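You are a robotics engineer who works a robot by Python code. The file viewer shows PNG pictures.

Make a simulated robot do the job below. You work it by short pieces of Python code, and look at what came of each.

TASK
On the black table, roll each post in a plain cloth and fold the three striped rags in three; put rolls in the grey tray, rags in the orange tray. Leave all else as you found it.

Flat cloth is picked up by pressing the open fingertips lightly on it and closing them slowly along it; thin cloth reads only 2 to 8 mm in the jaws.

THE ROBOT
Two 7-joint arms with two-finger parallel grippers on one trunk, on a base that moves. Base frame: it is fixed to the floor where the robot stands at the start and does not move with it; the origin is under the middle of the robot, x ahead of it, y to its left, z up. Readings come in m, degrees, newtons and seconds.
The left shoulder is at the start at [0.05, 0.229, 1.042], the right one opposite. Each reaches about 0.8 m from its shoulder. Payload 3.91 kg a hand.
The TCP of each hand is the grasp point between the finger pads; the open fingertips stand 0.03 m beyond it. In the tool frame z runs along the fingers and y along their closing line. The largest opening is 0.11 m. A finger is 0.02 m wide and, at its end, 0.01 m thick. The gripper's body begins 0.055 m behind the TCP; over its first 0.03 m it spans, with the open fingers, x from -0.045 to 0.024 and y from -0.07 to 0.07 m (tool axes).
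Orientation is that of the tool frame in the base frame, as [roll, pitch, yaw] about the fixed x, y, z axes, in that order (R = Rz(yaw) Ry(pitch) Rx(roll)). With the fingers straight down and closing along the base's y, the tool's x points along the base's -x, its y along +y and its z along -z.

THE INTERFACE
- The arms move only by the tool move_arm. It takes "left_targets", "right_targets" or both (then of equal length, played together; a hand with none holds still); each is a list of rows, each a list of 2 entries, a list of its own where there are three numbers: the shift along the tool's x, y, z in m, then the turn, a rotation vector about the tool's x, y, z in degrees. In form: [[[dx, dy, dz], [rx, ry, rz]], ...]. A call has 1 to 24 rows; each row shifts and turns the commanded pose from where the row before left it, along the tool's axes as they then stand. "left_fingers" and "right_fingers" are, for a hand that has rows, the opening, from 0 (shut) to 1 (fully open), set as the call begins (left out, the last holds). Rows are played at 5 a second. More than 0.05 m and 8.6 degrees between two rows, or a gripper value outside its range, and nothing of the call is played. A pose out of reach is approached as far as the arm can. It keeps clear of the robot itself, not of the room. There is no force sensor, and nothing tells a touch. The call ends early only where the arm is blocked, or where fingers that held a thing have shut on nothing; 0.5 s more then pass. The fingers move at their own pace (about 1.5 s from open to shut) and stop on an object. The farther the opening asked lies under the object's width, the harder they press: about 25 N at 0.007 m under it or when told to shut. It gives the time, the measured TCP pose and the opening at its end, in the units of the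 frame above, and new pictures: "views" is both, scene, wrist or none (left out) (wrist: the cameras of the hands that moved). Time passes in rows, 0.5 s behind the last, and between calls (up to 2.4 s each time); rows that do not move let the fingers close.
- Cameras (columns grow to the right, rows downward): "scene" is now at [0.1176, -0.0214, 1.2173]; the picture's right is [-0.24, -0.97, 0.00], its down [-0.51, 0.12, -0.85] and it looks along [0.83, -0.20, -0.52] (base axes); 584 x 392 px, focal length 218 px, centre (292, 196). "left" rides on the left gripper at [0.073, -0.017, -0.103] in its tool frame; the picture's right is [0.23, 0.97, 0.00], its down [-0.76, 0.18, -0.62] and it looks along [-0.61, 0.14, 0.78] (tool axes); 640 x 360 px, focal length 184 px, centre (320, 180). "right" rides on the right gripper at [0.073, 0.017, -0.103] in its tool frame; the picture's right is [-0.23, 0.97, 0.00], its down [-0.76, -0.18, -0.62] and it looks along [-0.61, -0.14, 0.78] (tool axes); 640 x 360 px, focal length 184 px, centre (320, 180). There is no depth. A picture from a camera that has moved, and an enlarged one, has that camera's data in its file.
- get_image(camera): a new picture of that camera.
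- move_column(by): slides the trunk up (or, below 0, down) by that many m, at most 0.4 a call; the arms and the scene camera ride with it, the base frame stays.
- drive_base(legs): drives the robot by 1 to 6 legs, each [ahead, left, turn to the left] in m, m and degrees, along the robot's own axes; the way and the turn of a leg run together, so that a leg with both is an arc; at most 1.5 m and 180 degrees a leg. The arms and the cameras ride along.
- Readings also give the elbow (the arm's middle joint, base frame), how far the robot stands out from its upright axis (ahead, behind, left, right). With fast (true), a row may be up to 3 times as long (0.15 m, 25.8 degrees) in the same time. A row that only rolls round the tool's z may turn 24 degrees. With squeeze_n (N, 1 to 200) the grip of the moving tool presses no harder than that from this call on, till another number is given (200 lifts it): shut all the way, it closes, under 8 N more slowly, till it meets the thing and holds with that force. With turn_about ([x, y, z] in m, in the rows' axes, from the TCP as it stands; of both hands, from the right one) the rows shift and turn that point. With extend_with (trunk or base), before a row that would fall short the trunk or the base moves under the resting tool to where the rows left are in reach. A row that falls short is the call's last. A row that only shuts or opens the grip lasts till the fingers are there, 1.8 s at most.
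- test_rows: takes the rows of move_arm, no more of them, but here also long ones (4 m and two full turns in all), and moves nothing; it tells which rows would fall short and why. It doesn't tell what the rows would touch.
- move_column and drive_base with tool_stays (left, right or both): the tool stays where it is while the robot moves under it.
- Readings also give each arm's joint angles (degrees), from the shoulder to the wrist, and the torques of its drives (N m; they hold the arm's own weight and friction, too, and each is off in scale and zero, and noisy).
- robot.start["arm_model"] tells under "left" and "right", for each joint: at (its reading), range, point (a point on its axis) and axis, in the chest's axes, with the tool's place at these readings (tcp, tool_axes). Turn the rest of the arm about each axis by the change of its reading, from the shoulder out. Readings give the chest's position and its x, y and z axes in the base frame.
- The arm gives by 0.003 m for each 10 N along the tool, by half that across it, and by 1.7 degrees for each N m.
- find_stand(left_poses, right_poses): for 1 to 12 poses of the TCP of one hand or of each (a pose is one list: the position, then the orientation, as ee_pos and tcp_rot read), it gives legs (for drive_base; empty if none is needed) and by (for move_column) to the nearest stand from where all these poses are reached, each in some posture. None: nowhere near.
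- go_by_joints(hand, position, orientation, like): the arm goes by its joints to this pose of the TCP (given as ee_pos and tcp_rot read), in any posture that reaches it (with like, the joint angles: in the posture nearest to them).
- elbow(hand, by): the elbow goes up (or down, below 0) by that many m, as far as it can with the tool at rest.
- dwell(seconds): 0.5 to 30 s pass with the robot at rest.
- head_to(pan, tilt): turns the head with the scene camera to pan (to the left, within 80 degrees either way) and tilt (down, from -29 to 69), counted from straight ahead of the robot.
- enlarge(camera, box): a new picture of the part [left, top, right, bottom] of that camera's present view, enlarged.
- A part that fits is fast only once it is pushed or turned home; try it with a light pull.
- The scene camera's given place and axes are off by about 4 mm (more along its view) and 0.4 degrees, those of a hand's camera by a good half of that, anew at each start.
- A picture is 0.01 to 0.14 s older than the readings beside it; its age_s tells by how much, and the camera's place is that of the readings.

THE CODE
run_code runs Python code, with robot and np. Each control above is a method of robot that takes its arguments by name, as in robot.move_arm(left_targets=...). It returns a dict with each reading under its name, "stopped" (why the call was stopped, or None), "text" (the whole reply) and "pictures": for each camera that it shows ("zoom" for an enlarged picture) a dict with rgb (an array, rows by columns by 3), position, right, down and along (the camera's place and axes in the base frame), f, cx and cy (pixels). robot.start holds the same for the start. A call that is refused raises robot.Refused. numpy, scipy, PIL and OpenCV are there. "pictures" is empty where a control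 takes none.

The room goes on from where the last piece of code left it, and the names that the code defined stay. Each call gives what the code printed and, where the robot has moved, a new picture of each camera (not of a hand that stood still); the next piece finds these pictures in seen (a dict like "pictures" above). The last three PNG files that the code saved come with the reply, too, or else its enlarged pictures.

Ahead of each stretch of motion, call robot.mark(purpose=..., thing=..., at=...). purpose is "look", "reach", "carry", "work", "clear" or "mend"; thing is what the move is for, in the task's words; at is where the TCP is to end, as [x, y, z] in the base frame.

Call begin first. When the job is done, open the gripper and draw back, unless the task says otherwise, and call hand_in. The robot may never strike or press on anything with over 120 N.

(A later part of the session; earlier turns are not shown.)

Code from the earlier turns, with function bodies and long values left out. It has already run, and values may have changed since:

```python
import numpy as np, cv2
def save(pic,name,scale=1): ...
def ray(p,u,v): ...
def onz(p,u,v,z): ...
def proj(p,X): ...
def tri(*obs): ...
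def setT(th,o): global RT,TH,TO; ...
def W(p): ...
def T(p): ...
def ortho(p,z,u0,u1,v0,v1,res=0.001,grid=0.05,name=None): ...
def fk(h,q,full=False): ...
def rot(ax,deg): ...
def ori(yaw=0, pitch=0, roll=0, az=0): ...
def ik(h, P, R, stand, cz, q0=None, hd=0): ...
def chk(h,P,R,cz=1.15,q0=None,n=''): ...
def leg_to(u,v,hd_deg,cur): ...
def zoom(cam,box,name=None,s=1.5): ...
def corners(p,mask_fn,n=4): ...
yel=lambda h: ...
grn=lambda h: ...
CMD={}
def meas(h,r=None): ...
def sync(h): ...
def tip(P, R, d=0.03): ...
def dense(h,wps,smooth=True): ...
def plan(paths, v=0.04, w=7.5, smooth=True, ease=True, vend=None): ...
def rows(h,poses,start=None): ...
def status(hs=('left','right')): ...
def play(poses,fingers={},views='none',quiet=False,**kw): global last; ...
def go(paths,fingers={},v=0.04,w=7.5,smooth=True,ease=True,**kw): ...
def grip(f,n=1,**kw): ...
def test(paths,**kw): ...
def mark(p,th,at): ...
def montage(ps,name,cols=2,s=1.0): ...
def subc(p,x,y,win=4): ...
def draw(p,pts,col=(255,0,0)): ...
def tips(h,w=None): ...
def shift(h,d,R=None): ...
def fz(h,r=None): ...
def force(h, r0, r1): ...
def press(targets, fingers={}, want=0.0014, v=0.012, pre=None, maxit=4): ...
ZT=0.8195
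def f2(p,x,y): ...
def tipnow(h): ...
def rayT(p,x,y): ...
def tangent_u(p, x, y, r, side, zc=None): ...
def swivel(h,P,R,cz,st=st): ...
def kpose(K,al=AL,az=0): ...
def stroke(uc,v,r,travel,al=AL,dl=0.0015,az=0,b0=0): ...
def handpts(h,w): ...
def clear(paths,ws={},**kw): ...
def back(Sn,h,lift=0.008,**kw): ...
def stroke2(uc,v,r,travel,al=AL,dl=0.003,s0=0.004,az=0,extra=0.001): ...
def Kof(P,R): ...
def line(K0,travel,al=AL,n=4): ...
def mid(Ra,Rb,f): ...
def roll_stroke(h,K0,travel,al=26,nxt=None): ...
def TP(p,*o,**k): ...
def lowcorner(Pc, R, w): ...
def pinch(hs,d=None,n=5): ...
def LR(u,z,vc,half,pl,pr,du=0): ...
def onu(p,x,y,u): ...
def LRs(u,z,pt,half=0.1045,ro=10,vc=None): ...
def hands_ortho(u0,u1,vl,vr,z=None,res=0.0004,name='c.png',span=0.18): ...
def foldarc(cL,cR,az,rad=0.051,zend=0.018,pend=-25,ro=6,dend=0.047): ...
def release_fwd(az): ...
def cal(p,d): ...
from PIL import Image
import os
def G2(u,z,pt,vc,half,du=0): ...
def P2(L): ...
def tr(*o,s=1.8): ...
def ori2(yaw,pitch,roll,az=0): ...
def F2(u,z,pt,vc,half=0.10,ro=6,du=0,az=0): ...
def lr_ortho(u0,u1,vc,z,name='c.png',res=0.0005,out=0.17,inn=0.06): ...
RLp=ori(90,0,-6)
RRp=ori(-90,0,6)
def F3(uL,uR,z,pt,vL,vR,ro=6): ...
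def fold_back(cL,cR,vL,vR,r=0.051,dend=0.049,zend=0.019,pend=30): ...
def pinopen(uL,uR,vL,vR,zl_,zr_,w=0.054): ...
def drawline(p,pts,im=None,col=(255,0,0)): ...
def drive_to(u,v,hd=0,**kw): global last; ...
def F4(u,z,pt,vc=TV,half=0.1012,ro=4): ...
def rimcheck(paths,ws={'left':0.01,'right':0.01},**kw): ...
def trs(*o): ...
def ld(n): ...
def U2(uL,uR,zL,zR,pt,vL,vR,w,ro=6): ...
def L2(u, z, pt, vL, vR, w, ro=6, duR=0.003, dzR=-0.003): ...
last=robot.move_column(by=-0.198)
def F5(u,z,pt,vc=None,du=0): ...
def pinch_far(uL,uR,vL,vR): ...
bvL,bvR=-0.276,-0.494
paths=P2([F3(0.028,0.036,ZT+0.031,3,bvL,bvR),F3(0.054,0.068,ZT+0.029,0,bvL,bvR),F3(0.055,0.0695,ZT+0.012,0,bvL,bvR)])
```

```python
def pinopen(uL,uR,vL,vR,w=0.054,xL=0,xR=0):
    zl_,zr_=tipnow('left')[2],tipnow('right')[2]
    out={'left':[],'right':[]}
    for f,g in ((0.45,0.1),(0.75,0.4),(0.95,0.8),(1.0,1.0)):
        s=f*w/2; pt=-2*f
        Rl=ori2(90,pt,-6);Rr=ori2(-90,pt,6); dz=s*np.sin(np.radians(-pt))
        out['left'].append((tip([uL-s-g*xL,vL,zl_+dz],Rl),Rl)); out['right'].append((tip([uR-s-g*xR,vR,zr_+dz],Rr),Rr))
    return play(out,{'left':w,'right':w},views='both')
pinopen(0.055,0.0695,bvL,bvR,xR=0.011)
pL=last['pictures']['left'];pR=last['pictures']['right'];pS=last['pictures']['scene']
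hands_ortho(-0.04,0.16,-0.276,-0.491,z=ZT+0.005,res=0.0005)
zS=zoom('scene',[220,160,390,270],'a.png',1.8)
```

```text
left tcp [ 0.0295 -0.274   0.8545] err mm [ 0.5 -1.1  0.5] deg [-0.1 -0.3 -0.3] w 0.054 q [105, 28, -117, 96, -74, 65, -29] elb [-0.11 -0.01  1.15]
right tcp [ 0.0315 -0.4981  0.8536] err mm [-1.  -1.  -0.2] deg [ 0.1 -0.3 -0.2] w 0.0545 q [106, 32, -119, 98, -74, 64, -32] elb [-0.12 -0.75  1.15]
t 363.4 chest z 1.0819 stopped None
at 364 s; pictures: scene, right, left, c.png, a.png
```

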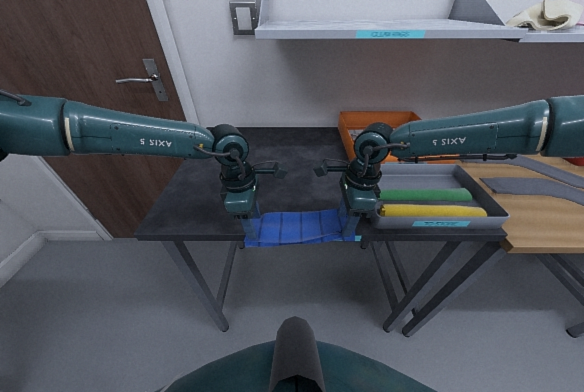

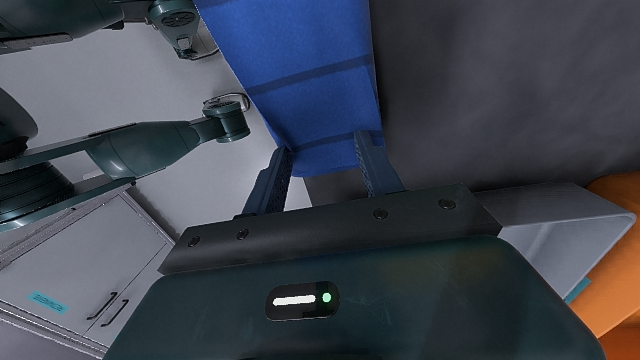

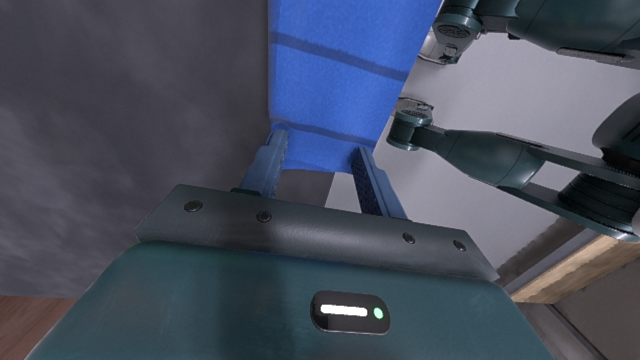

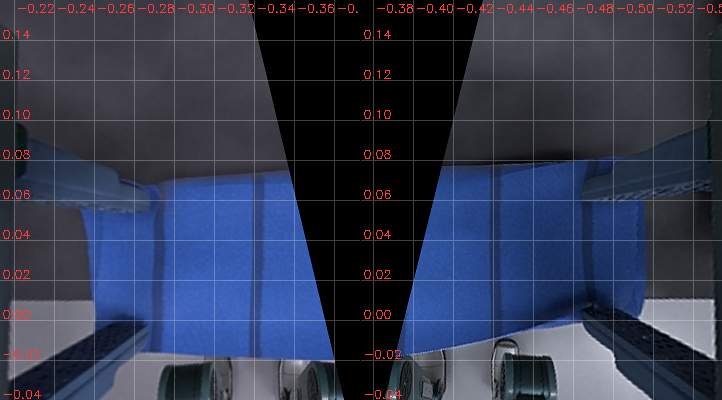

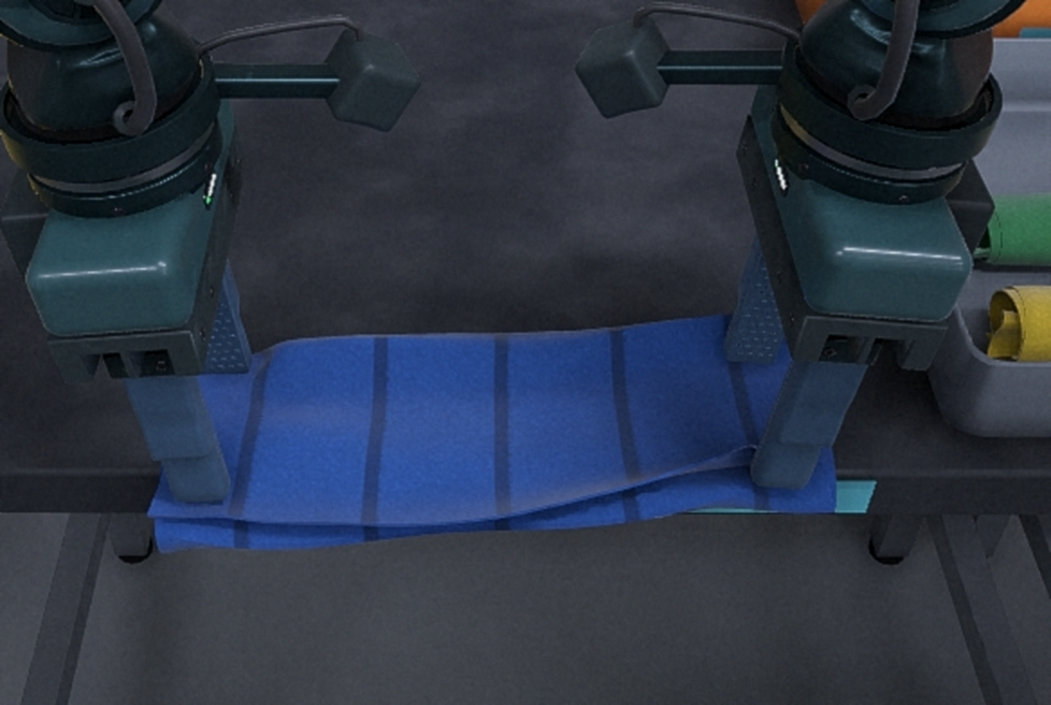

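```python
vL,vR=-0.281,-0.486
paths=P2([F3(0.022,0.022,ZT+0.02,0,-0.277,-0.493),F3(-0.006,-0.006,ZT+0.029,20,-0.279,-0.489,7),F3(-0.003,-0.002,ZT+0.019,44,vL,vR,8),F3(0.011,0.013,ZT+0.007,48,vL,vR,8)])
test(paths,v=0.012)
mark('reach','folded blue striped rag',[-0.011,-0.383,0.847])
go({h:p[:2] for h,p in paths.items()},v=0.013,quiet=True)
go({h:p[2:] for h,p in paths.items()},{'left':0.074,'right':0.074},v=0.008,views='both')
pL=last['pictures']['left'];pR=last['pictures']['right'];pS=last['pictures']['scene']
zl=zoom('left',[220,60,440,220]);zr=zoom('right',[200,60,420,220])
def edgelines():
    ims=[]
    for p,vs in((zl,(-0.38,-0.19)),(zr,(-0.39,-0.58))):
        im=drawline(p,[[0.010,v,ZT] for v in vs]); im=drawline(p,[[-0.012,v,ZT+0.003] for v in vs],im,(255,255,0)); ims.append(im)
    montage(ims,'c.png',cols=2)
edgelines()
zS=zoom('scene',[220,160,390,270],'a.png',1.8)
```

```text
11 rows: every row is in reach
left tcp [-0.0105 -0.2773  0.8452] err mm [ 0.6 -0.5 -1.2] deg [-0.1 -0.   0.1] w 0.0742 q [103, 30, -130, 133, -157, 71, 33] elb [-0.11  0.    1.13]
right tcp [-0.0102 -0.4905  0.846 ] err mm [-1.1 -0.4 -0.4] deg [0.  0.3 0.1] w 0.0742 q [101, 38, -128, 134, -159, 70, 27] elb [-0.13 -0.78  1.12]
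t 367.2 chest z 1.0828 stopped None
at 367 s; pictures: scene, right, left, c.png, a.png
```

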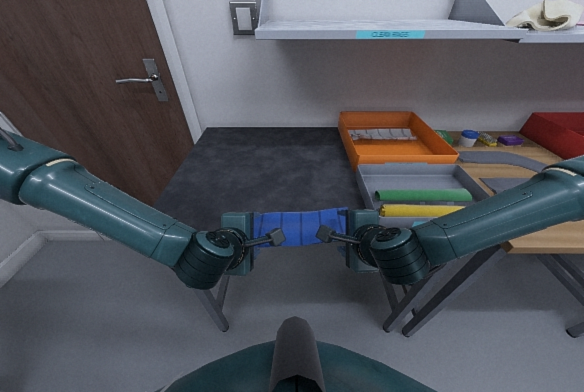

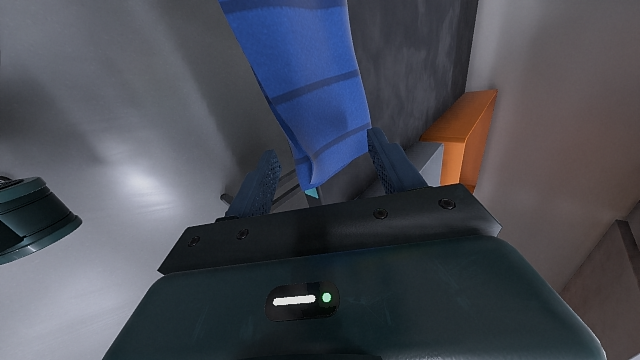

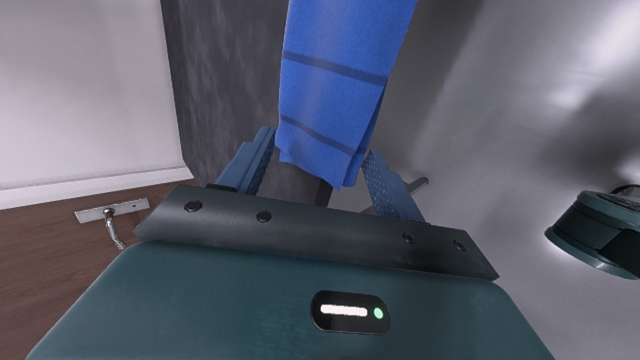

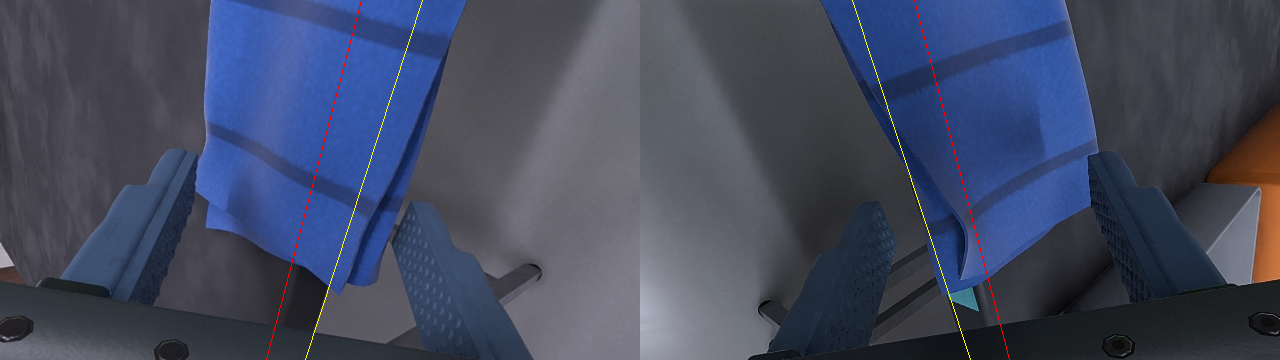

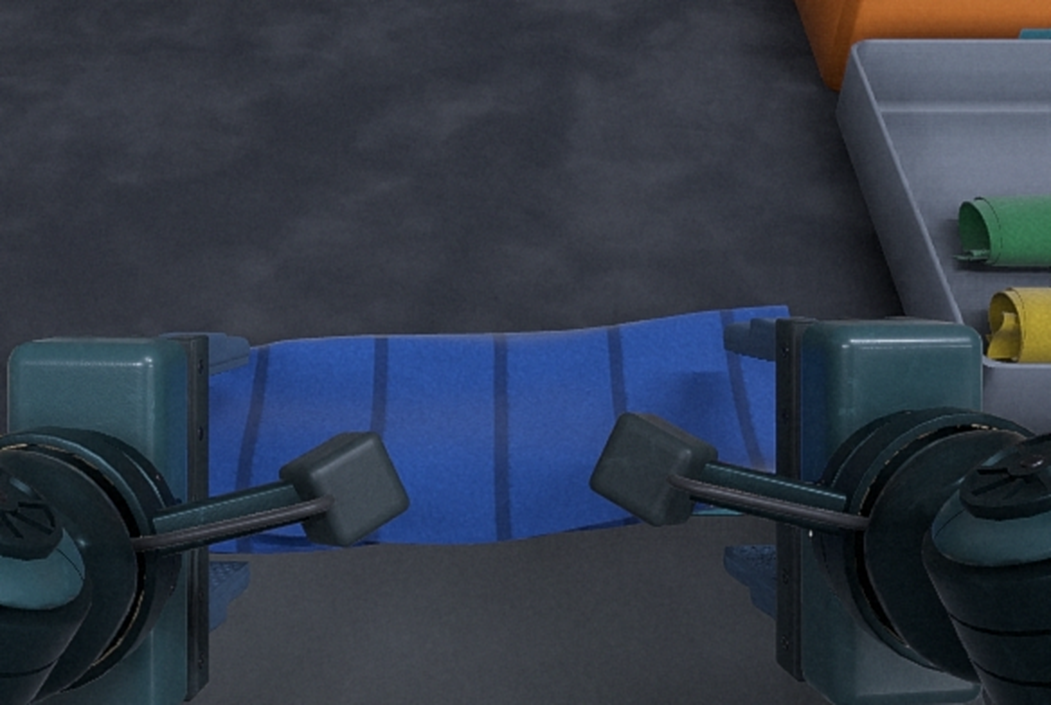

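```python
def depth(h,X):
    P,R=meas(h); x=R.T@(np.array(X)-P); return 'depth %.4f  across %.4f'%(0.03-x[2],x[1])
for h,nm,o in (('left','crease',((zl,397,222,1),(zS,241,553,1.8))),('left','top',((zl,375,216,1),(zS,241,538,1.8))),('right','top',((zr,328,215,1),(zS,752,468,1.8))),('right','crease',((zr,287,232,1),(zS,760,510,1.8)))):
    X,e=trs(*o); print(h,nm,X,e,depth(h,X))
zl2=zoom('left',[300,110,410,200],'l.png',1.5);zr2=zoom('right',[240,110,350,200],'r.png',1.5)
```

```text
left crease [-0.0339 -0.2969  0.8297] [0.0026, 0.0026] depth 0.0342  across 0.0272
left top [-0.0301 -0.2972  0.8345] [0.003, 0.003] depth 0.0346  across 0.0211
right top [ 0.02   -0.4968  0.806 ] [0.0005, 0.0005] depth -0.0179  across -0.0093
right crease [ 0.0028 -0.4974  0.8001] [0.0013, 0.0013] depth -0.0092  across -0.0252
at 367 s; pictures: l.png, r.png
```

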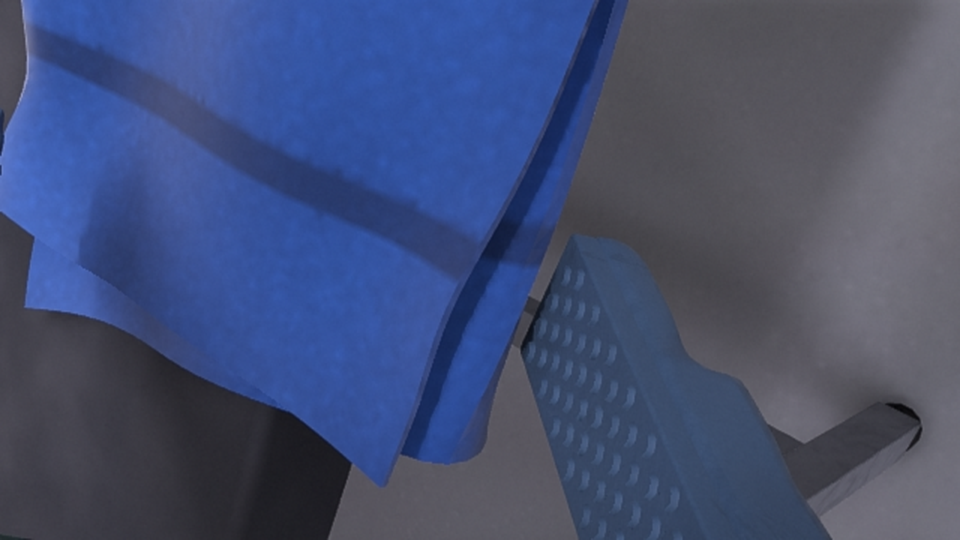

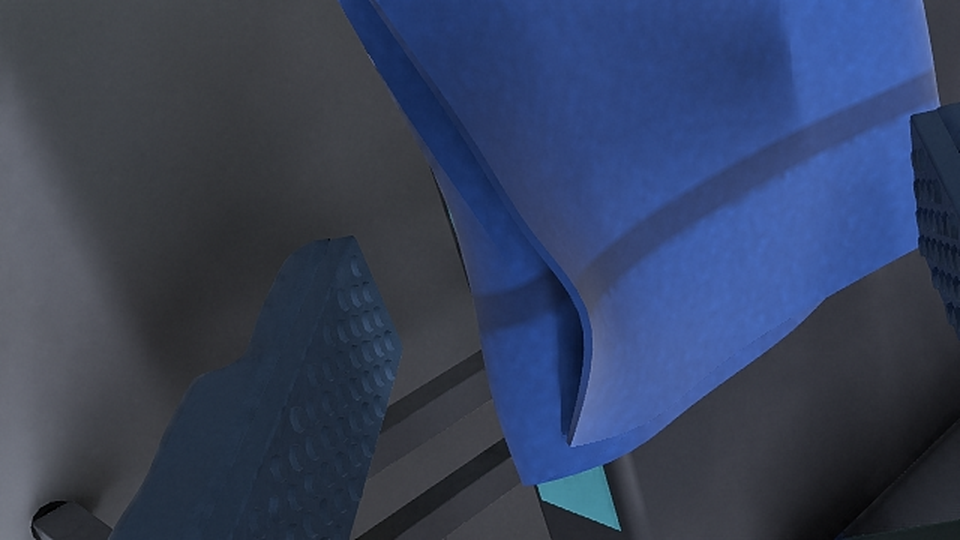

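```python
def onv(p,x,y,v):
    o,d=ray(p,x,y); o2=T(o); d2=T(o+d)-o2; return o2+d2*(v-o2[1])/d2[1]
for h,nm,p,x,y,v in (('left','crease',zl2,533,262,-0.2905),('left','top',zl2,470,262,-0.2905),('right','top',zr2,583,290,-0.488),('right','crease',zr2,480,315,-0.490),('right','top corner',zr2,570,445,-0.513),('right','crease corner',zr2,525,484,-0.515)):
    X=onv(p,x/1.5,y/1.5,v); print(h,nm,np.round(X,4),depth(h,X))
```

```text
left crease [-0.0198 -0.2905  0.8097] depth 0.0115  across 0.0326
left top [-0.0171 -0.2905  0.8199] depth 0.0163  across 0.0233
right top [ 0.0015 -0.488   0.8259] depth 0.0076  across -0.0070
right crease [-0.0063 -0.49    0.8124] depth 0.0047  across -0.0223
right top corner [-0.0015 -0.513   0.817 ] depth 0.0075  across -0.0156
right crease corner [-0.0099 -0.515   0.8155] depth 0.0129  across -0.0224
at 367 s; pictures: none, as the robot has not moved
```

```python
def UR(u,z,w=0.074,pt=48,ro=8): return U2(u,u,z,z,pt,vL,vR,w,ro)[1]
mark('work','edge of the blue striped rag',[-0.03,-0.49,0.815])
a,Ra=UR(0.026,0.8225)
press({'right':(a+Ra[:,2]*0.03,Ra)},want=0.0010,v=0.009,pre={'right':[UR(0.028,0.834)]})
play({'right':[shift('right',[-s,0,0]) for s in (0.004,0.009,0.012)]},views='both')
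zr=zoom('right',[200,60,420,220],'r.png',1.5); zS=zoom('scene',[220,160,390,270],'a.png',1.8)
```

```text
{'right': (np.float64(0.5), [1.7, -1.4, -2.0], 0.7953)}
{'right': (np.float64(2.6), [1.5, -2.5, -1.5], 0.7954)}
{'right': (np.float64(2.6), [0.5, -2.9, 0.4], 0.797)}
{'right': (np.float64(3.8), [2.7, -0.5, -4.1], 0.7998)}
right tcp [-0.0334 -0.4896  0.8222] err mm [-0.6  0.6  3.3] deg [-0.1  0.6 -0.3] w 0.0742 q [105, 29, -139, 136, -164, 71, 42] elb [-0.11 -0.74  1.14]
t 371.9 chest z 1.0833 stopped None
at 372 s; pictures: scene, right, r.png, a.png
```

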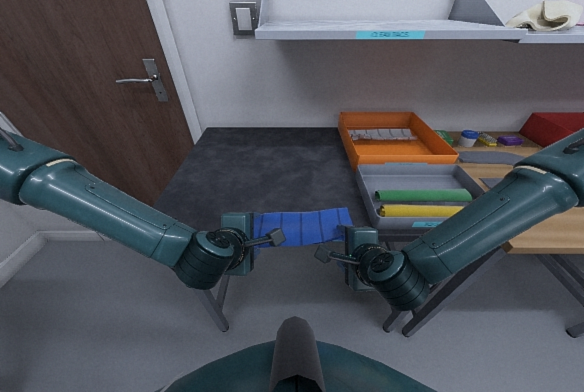

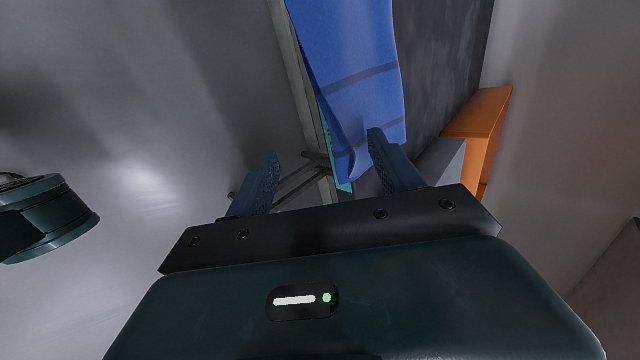

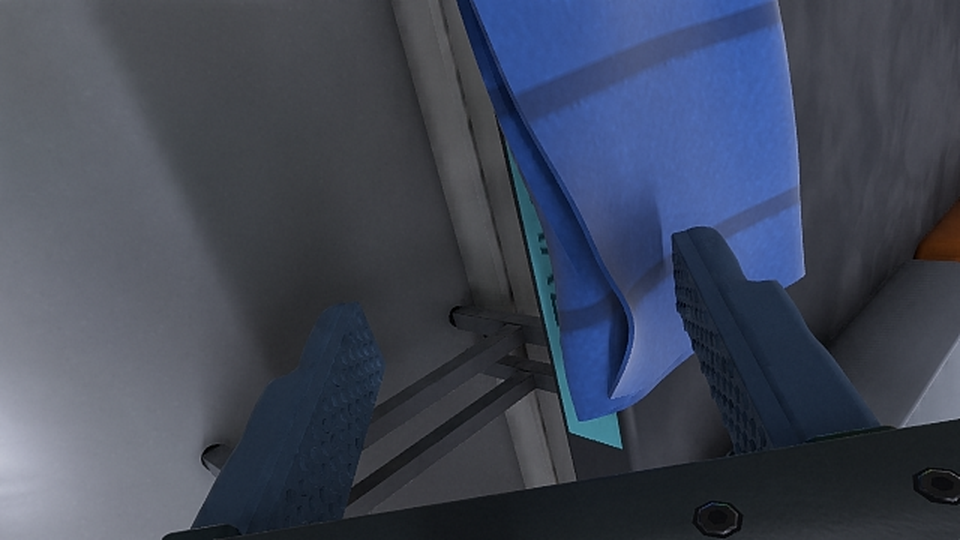

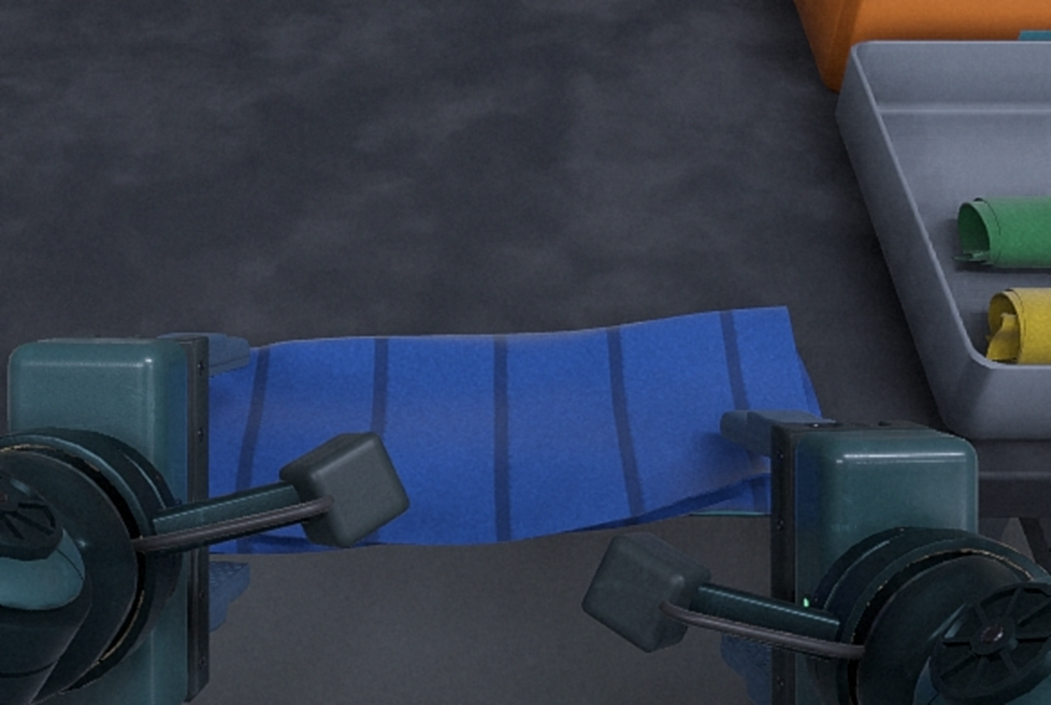

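```python
mark('mend','edge of the blue striped rag',[-0.035,-0.49,0.822])
sync('right')
paths={'right':[UR(0.027,0.834,pt=40),UR(0.027,0.8215,pt=38),UR(0.022,0.8215,pt=38),UR(0.014,0.8215,pt=38)]}
test(paths,v=0.006)
go(paths,v=[0.008,0.006,0.005,0.005],smooth=False,views='both')
zr=zoom('right',[200,60,420,220],'r.png',1.5); zS=zoom('scene',[220,160,390,270],'a.png',1.8)
```

```text
8 rows: every row is in reach
right tcp [-0.0339 -0.49    0.8222] err mm [-0.5  0.2  0.1] deg [-0.5 -0.1  0.3] w 0.0745 q [98, 39, -126, 134, -150, 67, 23] elb [-0.13 -0.78  1.11]
t 373.9 chest z 1.0827 stopped None
at 374 s; pictures: scene, right, r.png, a.png
```

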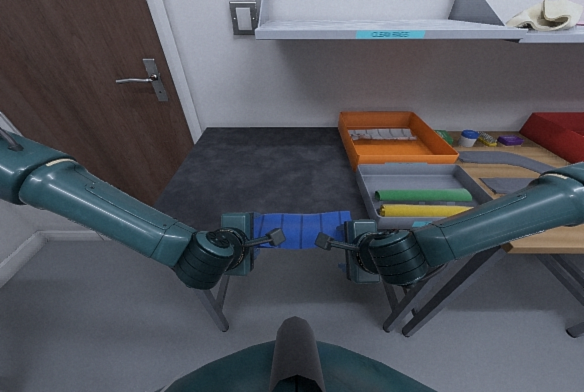

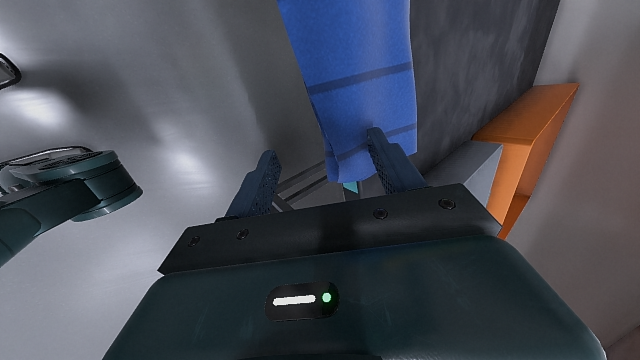

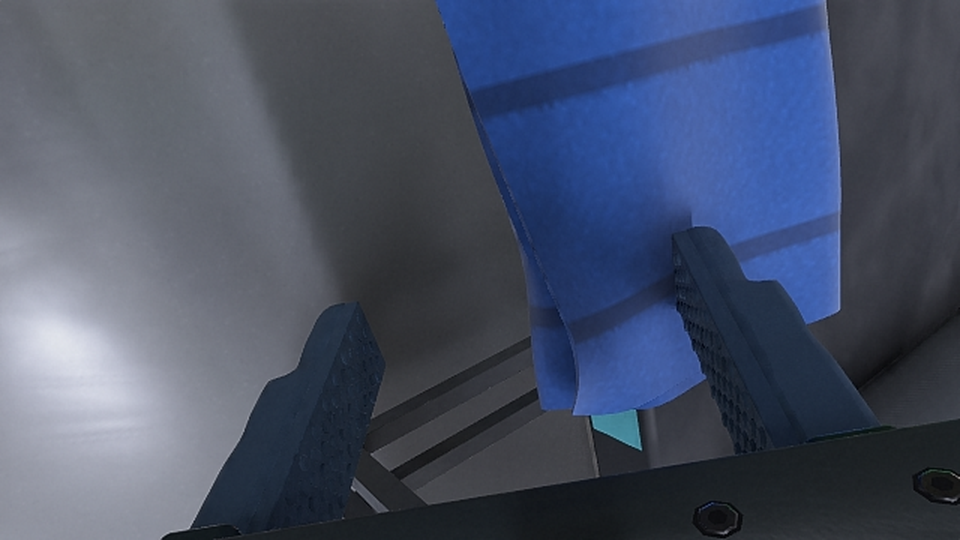

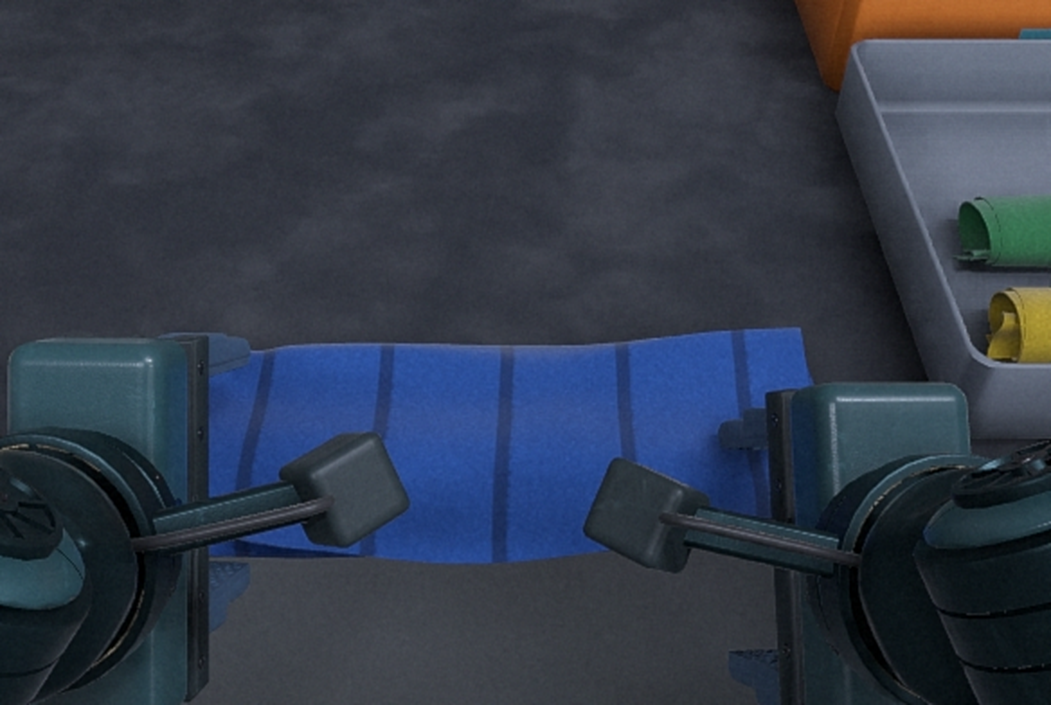

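```python
def LL(u,z,w,pt): return U2(u,u,z,z,pt,vL,vR,-w,8)[0]
def LRr(u,z,w,pt): return U2(u,u,z,z,pt,vL,vR,-w,8)[1]
w=0.074
paths={'left':[LL(-0.013,0.799,w,48),LL(-0.008,0.80,w,48),LL(0.003,0.804,w,47),LL(0.0065,0.8245,w,47)],
       'right':[LRr(-0.042,0.783,w,39),LRr(-0.012,0.792,w,43),LRr(0.004,0.804,w,46),LRr(0.008,0.8245,w,47)]}
test(paths,v=0.012)
mark('reach','folded blue striped rag',[-0.014,-0.383,0.846])
go(paths,v=[0.007,0.018,0.014,0.014],quiet=True)
play({'left':[LL(0.0065,0.8245,x,47) for x in (0.052,0.034,0.016,0.006,0.006)],'right':[LRr(0.008,0.8245,x,47) for x in (0.052,0.034,0.016,0.006,0.006)]},{h:0 for h in CMD},squeeze_n=25,views='both')
zl=zoom('left',[220,60,440,220]);zr=zoom('right',[200,60,420,220]);montage([zl,zr],'c.png',cols=2)
```

```text
8 rows: every row is in reach
left tcp [-0.0124 -0.2773  0.8469] err mm [ 0.8 -0.4 -0.1] deg [-0.1  0.1  0.2] w 0.0035 q [104, 30, -129, 133, -156, 70, 33] elb [-0.12  0.    1.14]
right tcp [-0.0117 -0.4897  0.8477] err mm [0.  0.4 0.7] deg [-0.4 -0.1  0. ] w 0.0055 q [99, 39, -125, 135, -158, 71, 24] elb [-0.13 -0.78  1.11]
t 377.4 chest z 1.0832 stopped None
at 377 s; pictures: scene, right, left, c.png
```

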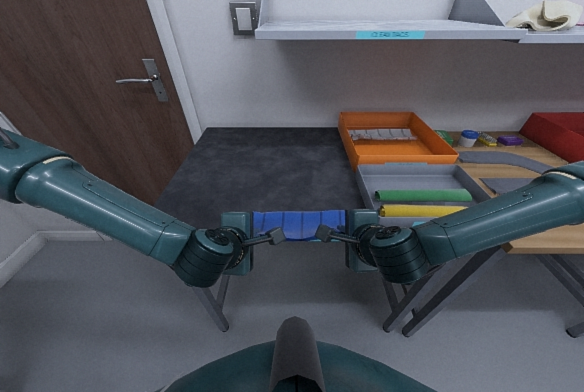

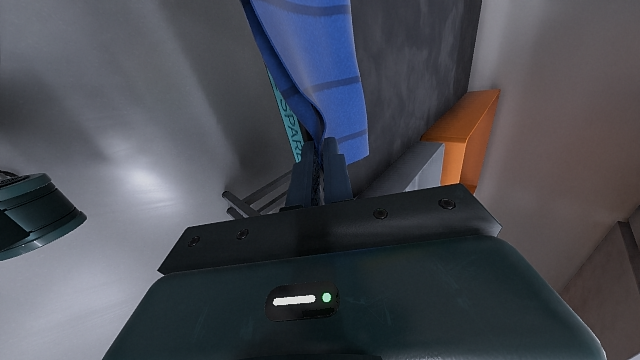

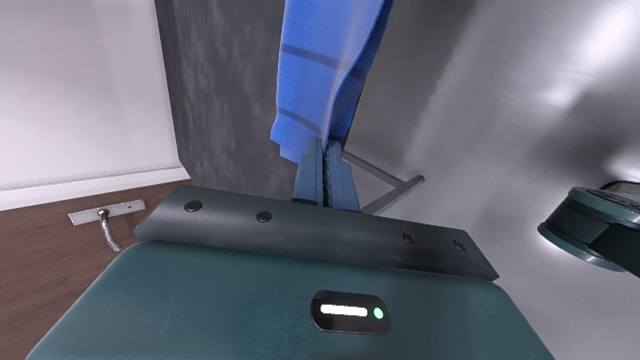

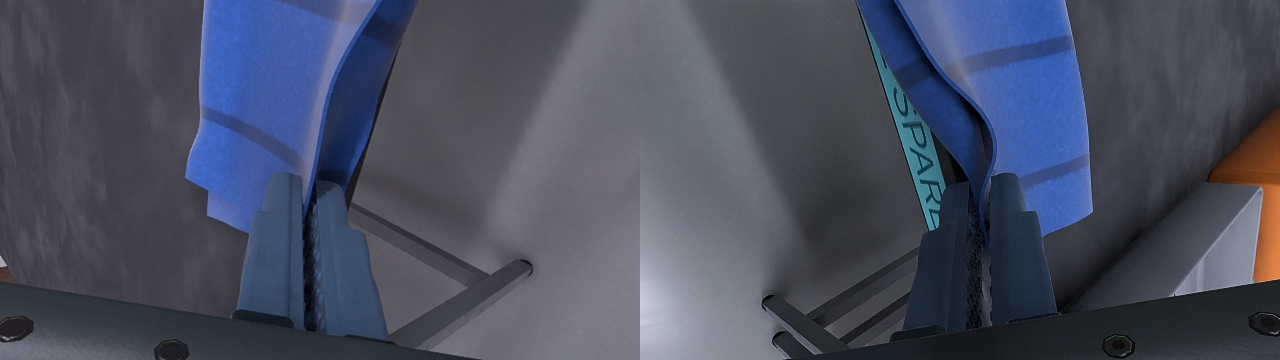

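```python
mark('carry','folded blue striped rag',[0.37,-0.722,0.862])
paths=P2([F3(0.014,0.015,ZT+0.035,47,vL,vR,8),F3(0.04,0.04,0.92,46,vL+0.001,vR-0.001,7),F3(0.05,0.05,0.985,45,vL+0.001,vR-0.001,6)])
go(paths,v=[0.015,0.025,0.03],views='both')
pL=last['pictures']['left'];pR=last['pictures']['right'];pS=last['pictures']['scene']
zl=zoom('left',[200,0,440,220]);zr=zoom('right',[200,0,440,220]);montage([zl,zr],'c.png',cols=2)
zS=zoom('scene',[220,120,390,240],'a.png',1.8)
```

```text
left tcp [ 0.0298 -0.2769  1.0052] err mm [ 0.9 -0.1 -0.9] deg [-0.3 -0.3 -0.3] w 0.003 q [129, 35, -119, 127, -117, 62, 9] elb [-0.17  0.02  1.24]
right tcp [ 0.0291 -0.4889  1.0065] err mm [0.2 1.2 0.4] deg [-0.3 -0.2  0. ] w 0.0055 q [123, 41, -113, 129, -118, 67, 3] elb [-0.17 -0.79  1.21]
t 379.5 chest z 1.0827 stopped None
at 380 s; pictures: scene, right, left, c.png, a.png
```

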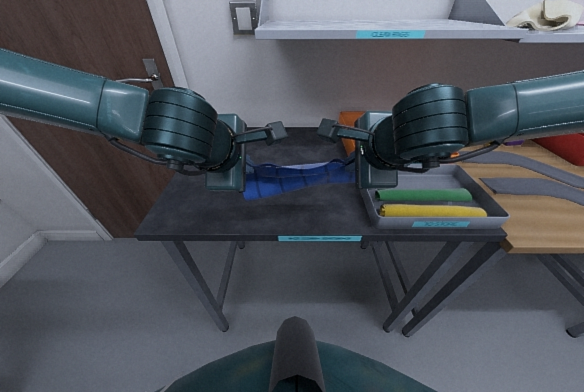

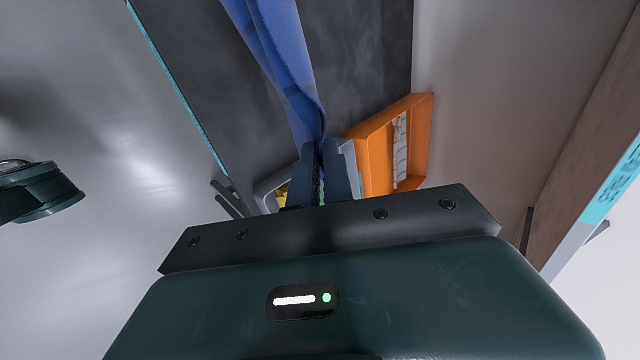

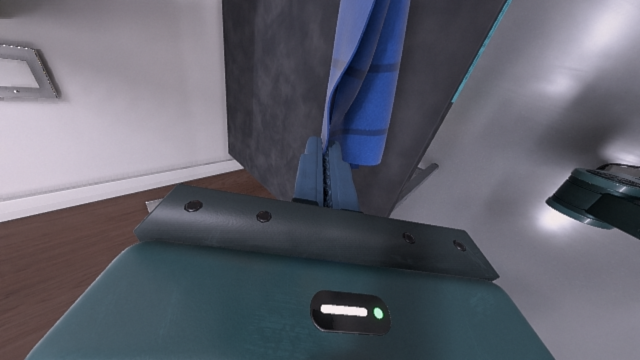

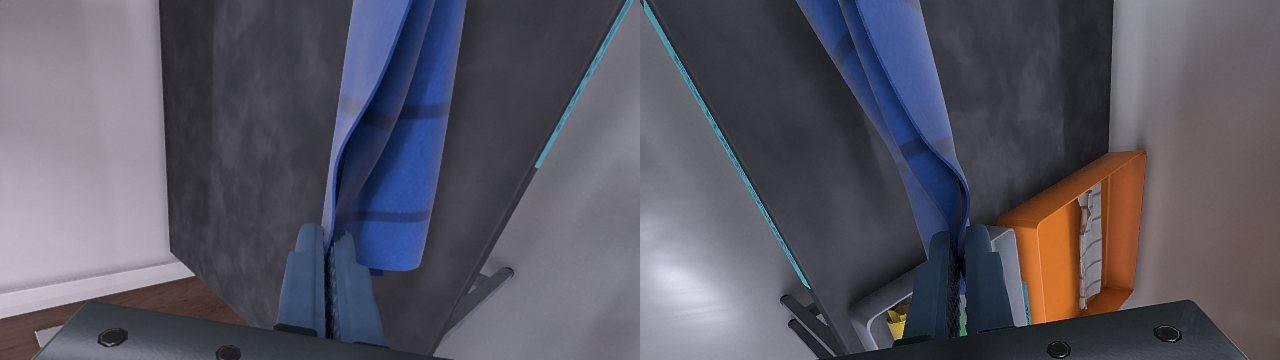

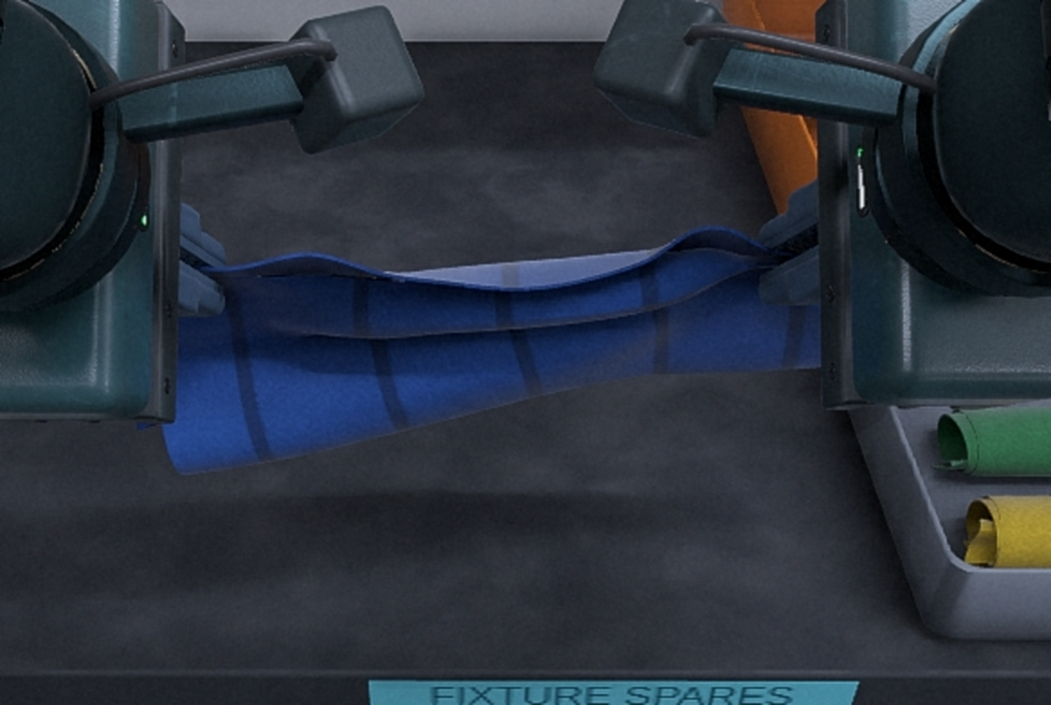

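```python
t0=(tipnow('left')+tipnow('right'))/2
for nm,o in (('Lc',((zl,415,270,1),(zS,180,473,1.8))),('s1',((zl,429,216,1),(zS,265,461,1.8))),('s2',((zl,449,107,1),(zS,398,426,1.8))),('s5',((zr,272,220,1),(zS,793,368,1.8))),('s4',((zr,240,115,1),(zS,662,373,1.8)))):
    X,e=trs(*o); print(nm,np.round(X-t0,3),e)
drive_to(-0.265,-0.705)
pS=last['pictures']['scene']; print(tipnow('left'),tipnow('right'))
pL=robot.get_image(camera='left')['pictures']['left'];pR=robot.get_image(camera='right')['pictures']['right']
ortho(pL,0.886,0.2,0.66,-0.74,-0.52,res=0.0007,grid=0.02,name='t1.png');ortho(pR,0.886,0.2,0.66,-0.94,-0.72,res=0.0007,grid=0.02,name='t2.png')
montage([np.array(Image.open(n)) for n in('t1.png','t2.png')],'c.png',cols=2); os.remove('t1.png'); os.remove('t2.png')
```

```text
Lc [-0.03   0.113 -0.063] [0.0037, 0.0037]
s1 [-0.023  0.082 -0.064] [0.0026, 0.0026]
s2 [-0.013  0.031 -0.057] [0.0014, 0.0014]
s5 [ 0.004 -0.106 -0.044] [0.0117, 0.0117]
s4 [-0.016 -0.052 -0.021] [0.0134, 0.0134]
[ 0.169 -0.332 -0.1  ] None [0.2261, -0.2955, -23.0] [-0.264 -0.703  1.082]
[ 0.2218 -0.6128  0.984 ] [ 0.2199 -0.8182  0.9854]
at 385 s; pictures: scene, right, left, c.png
```

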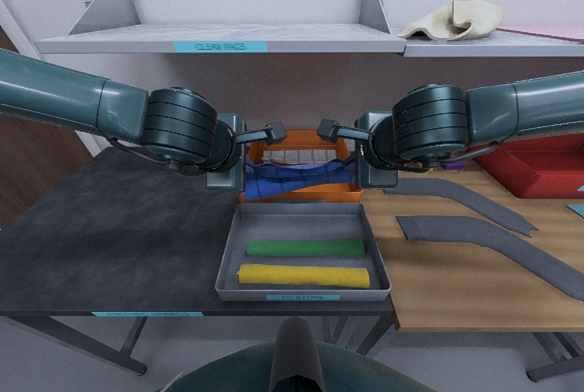

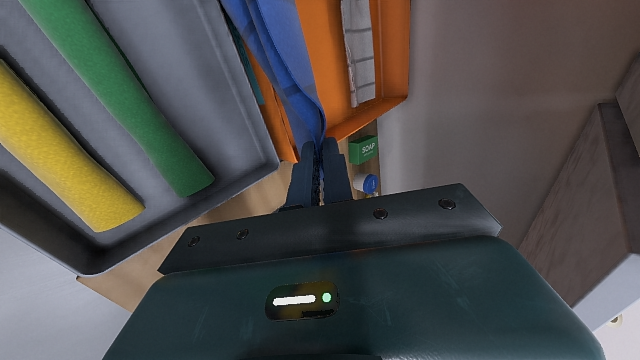

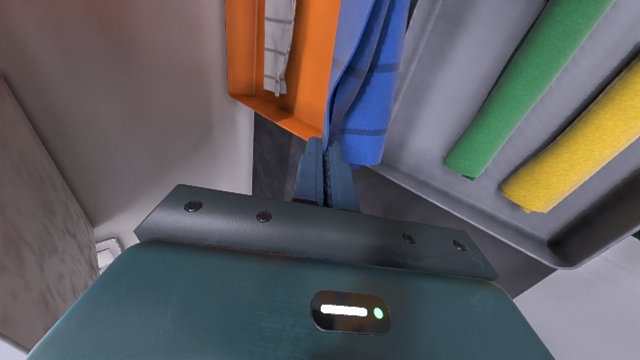

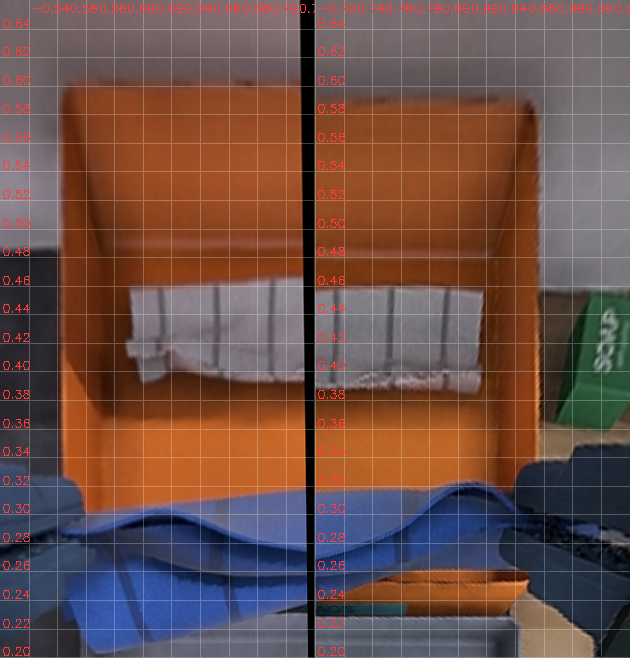

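```python
def F6(u,z,pt,du=0,dz=0,vc=-0.717,half=0.1033,ro=4):
    hh=np.sqrt(half**2-du**2)
    Rl=ori2(90,pt,-ro);Rr=ori2(-90,pt,ro)
    return (tip([u+du,vc+hh,z+dz],Rl),Rl),(tip([u-du,vc-hh,z-dz],Rr),Rr)
paths=P2([F6(0.30,0.975,48,0.002,ro=5),F6(0.38,0.95,53,0.008),F6(0.456,0.905,57,0.014,0.003),F6(0.448,0.879,54,0.014,0.003),F6(0.41,0.856,40,0.007,0.001),F6(0.372,0.837,26)])
vv=[0.035,0.04,0.03,0.012,0.015,0.015]
clear(paths,v=vv); rimcheck(paths,v=vv); test(paths,v=vv)
```

```text
left lowest tip 0.831 body 0.874 highest under shelf 1.108 max u 0.476
right lowest tip 0.831 body 0.868 highest under shelf 1.108 max u 0.449
rows 17 hand gap 0.021
nearest to the tray wall 0.014 ('left', array([ 0.314, -0.562,  0.899]))
17 rows: every row is in reach
at 385 s; pictures: scene
```

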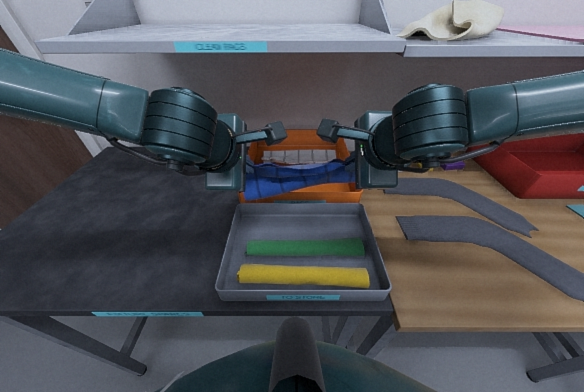

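```python
paths=P2([F6(0.30,0.975,48,0.002,ro=5),F6(0.38,0.95,53,0.008),F6(0.456,0.905,57,0.014,0.003),F6(0.448,0.879,54,0.014,0.003),F6(0.41,0.856,38,0.007,0.001),F6(0.372,0.836,23)])
go(paths,v=vv,views='both')
pL=last['pictures']['left'];pR=last['pictures']['right'];pS=last['pictures']['scene']
hands_ortho(0.28,0.58,-0.614,-0.82,z=0.83,res=0.0006)
zS=zoom('scene',[235,125,375,215],'a.png',1.8)
```

```text
left tcp [ 0.3608 -0.6126  0.8662] err mm [ 0.5 -1.   2.7] deg [-0.1 -0.2 -0.3] w 0.0032 q [102, 18, -119, 72, -88, 53, -34] elb [ 0.08 -0.4   1.14]
right tcp [ 0.3606 -0.8226  0.8638] err mm [ 0.3 -0.2  0.3] deg [0.1 0.3 0.1] w 0.0053 q [100, 22, -115, 73, -92, 55, -36] elb [ 0.08 -1.03  1.12]
t 388.6 chest z 1.0823 stopped None
at 389 s; pictures: scene, right, left, c.png, a.png
```

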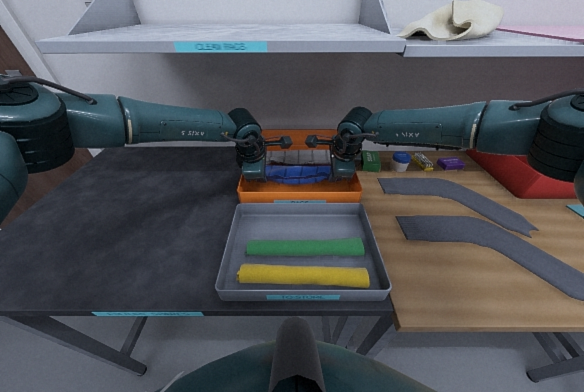

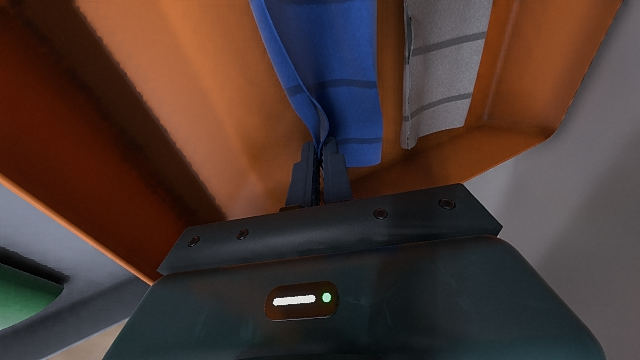

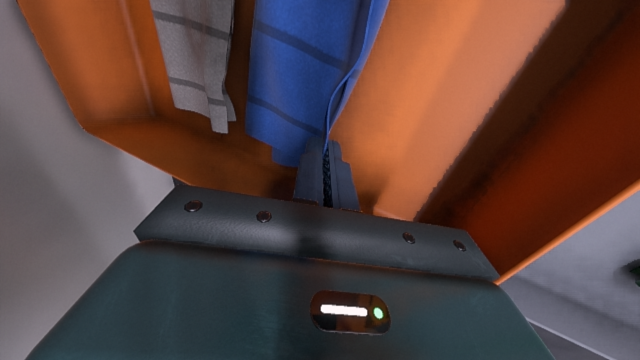

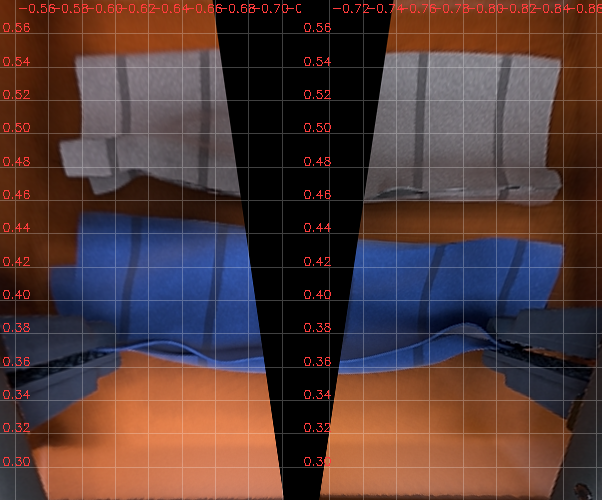

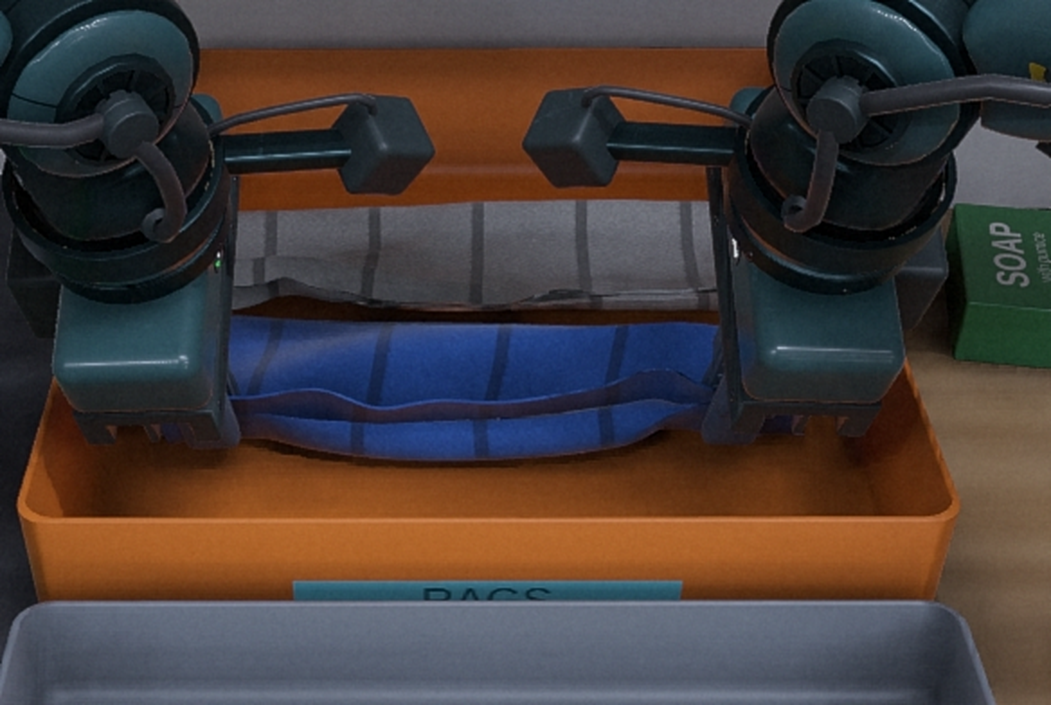

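```python
mark('clear','folded blue striped rag',[0.31,-0.717,0.93])
paths=P2([F6(0.365,0.842,22),F6(0.349,0.854,21),F6(0.325,0.905,22)])
rimcheck(paths,{'left':0.032,'right':0.032},v=0.005)
go(paths,{'left':0.032,'right':0.032},v=[0.005,0.012,0.025],squeeze_n=200,views='both')
pL=last['pictures']['left'];pR=last['pictures']['right'];pS=last['pictures']['scene']
hands_ortho(0.28,0.58,-0.614,-0.82,z=0.83,res=0.0006)
zS=zoom('scene',[235,125,375,215],'a.png',1.8)
```

```text
nearest to the tray wall 0.014 ('left', array([ 0.263, -0.584,  0.898]))
left tcp [ 0.3141 -0.6112  0.932 ] err mm [ 0.3  0.4 -0.7] deg [-0.1  0.4  0.1] w 0.0323 q [112, 23, -118, 86, -85, 59, -29] elb [ 0.06 -0.37  1.18]
right tcp [ 0.3141 -0.8226  0.9328] err mm [ 0.4 -0.2  0.1] deg [0.1 0.3 0. ] w 0.0323 q [110, 28, -114, 87, -89, 62, -31] elb [ 0.06 -1.06  1.17]
t 391.1 chest z 1.0824 stopped None
at 391 s; pictures: scene, right, left, c.png, a.png
```

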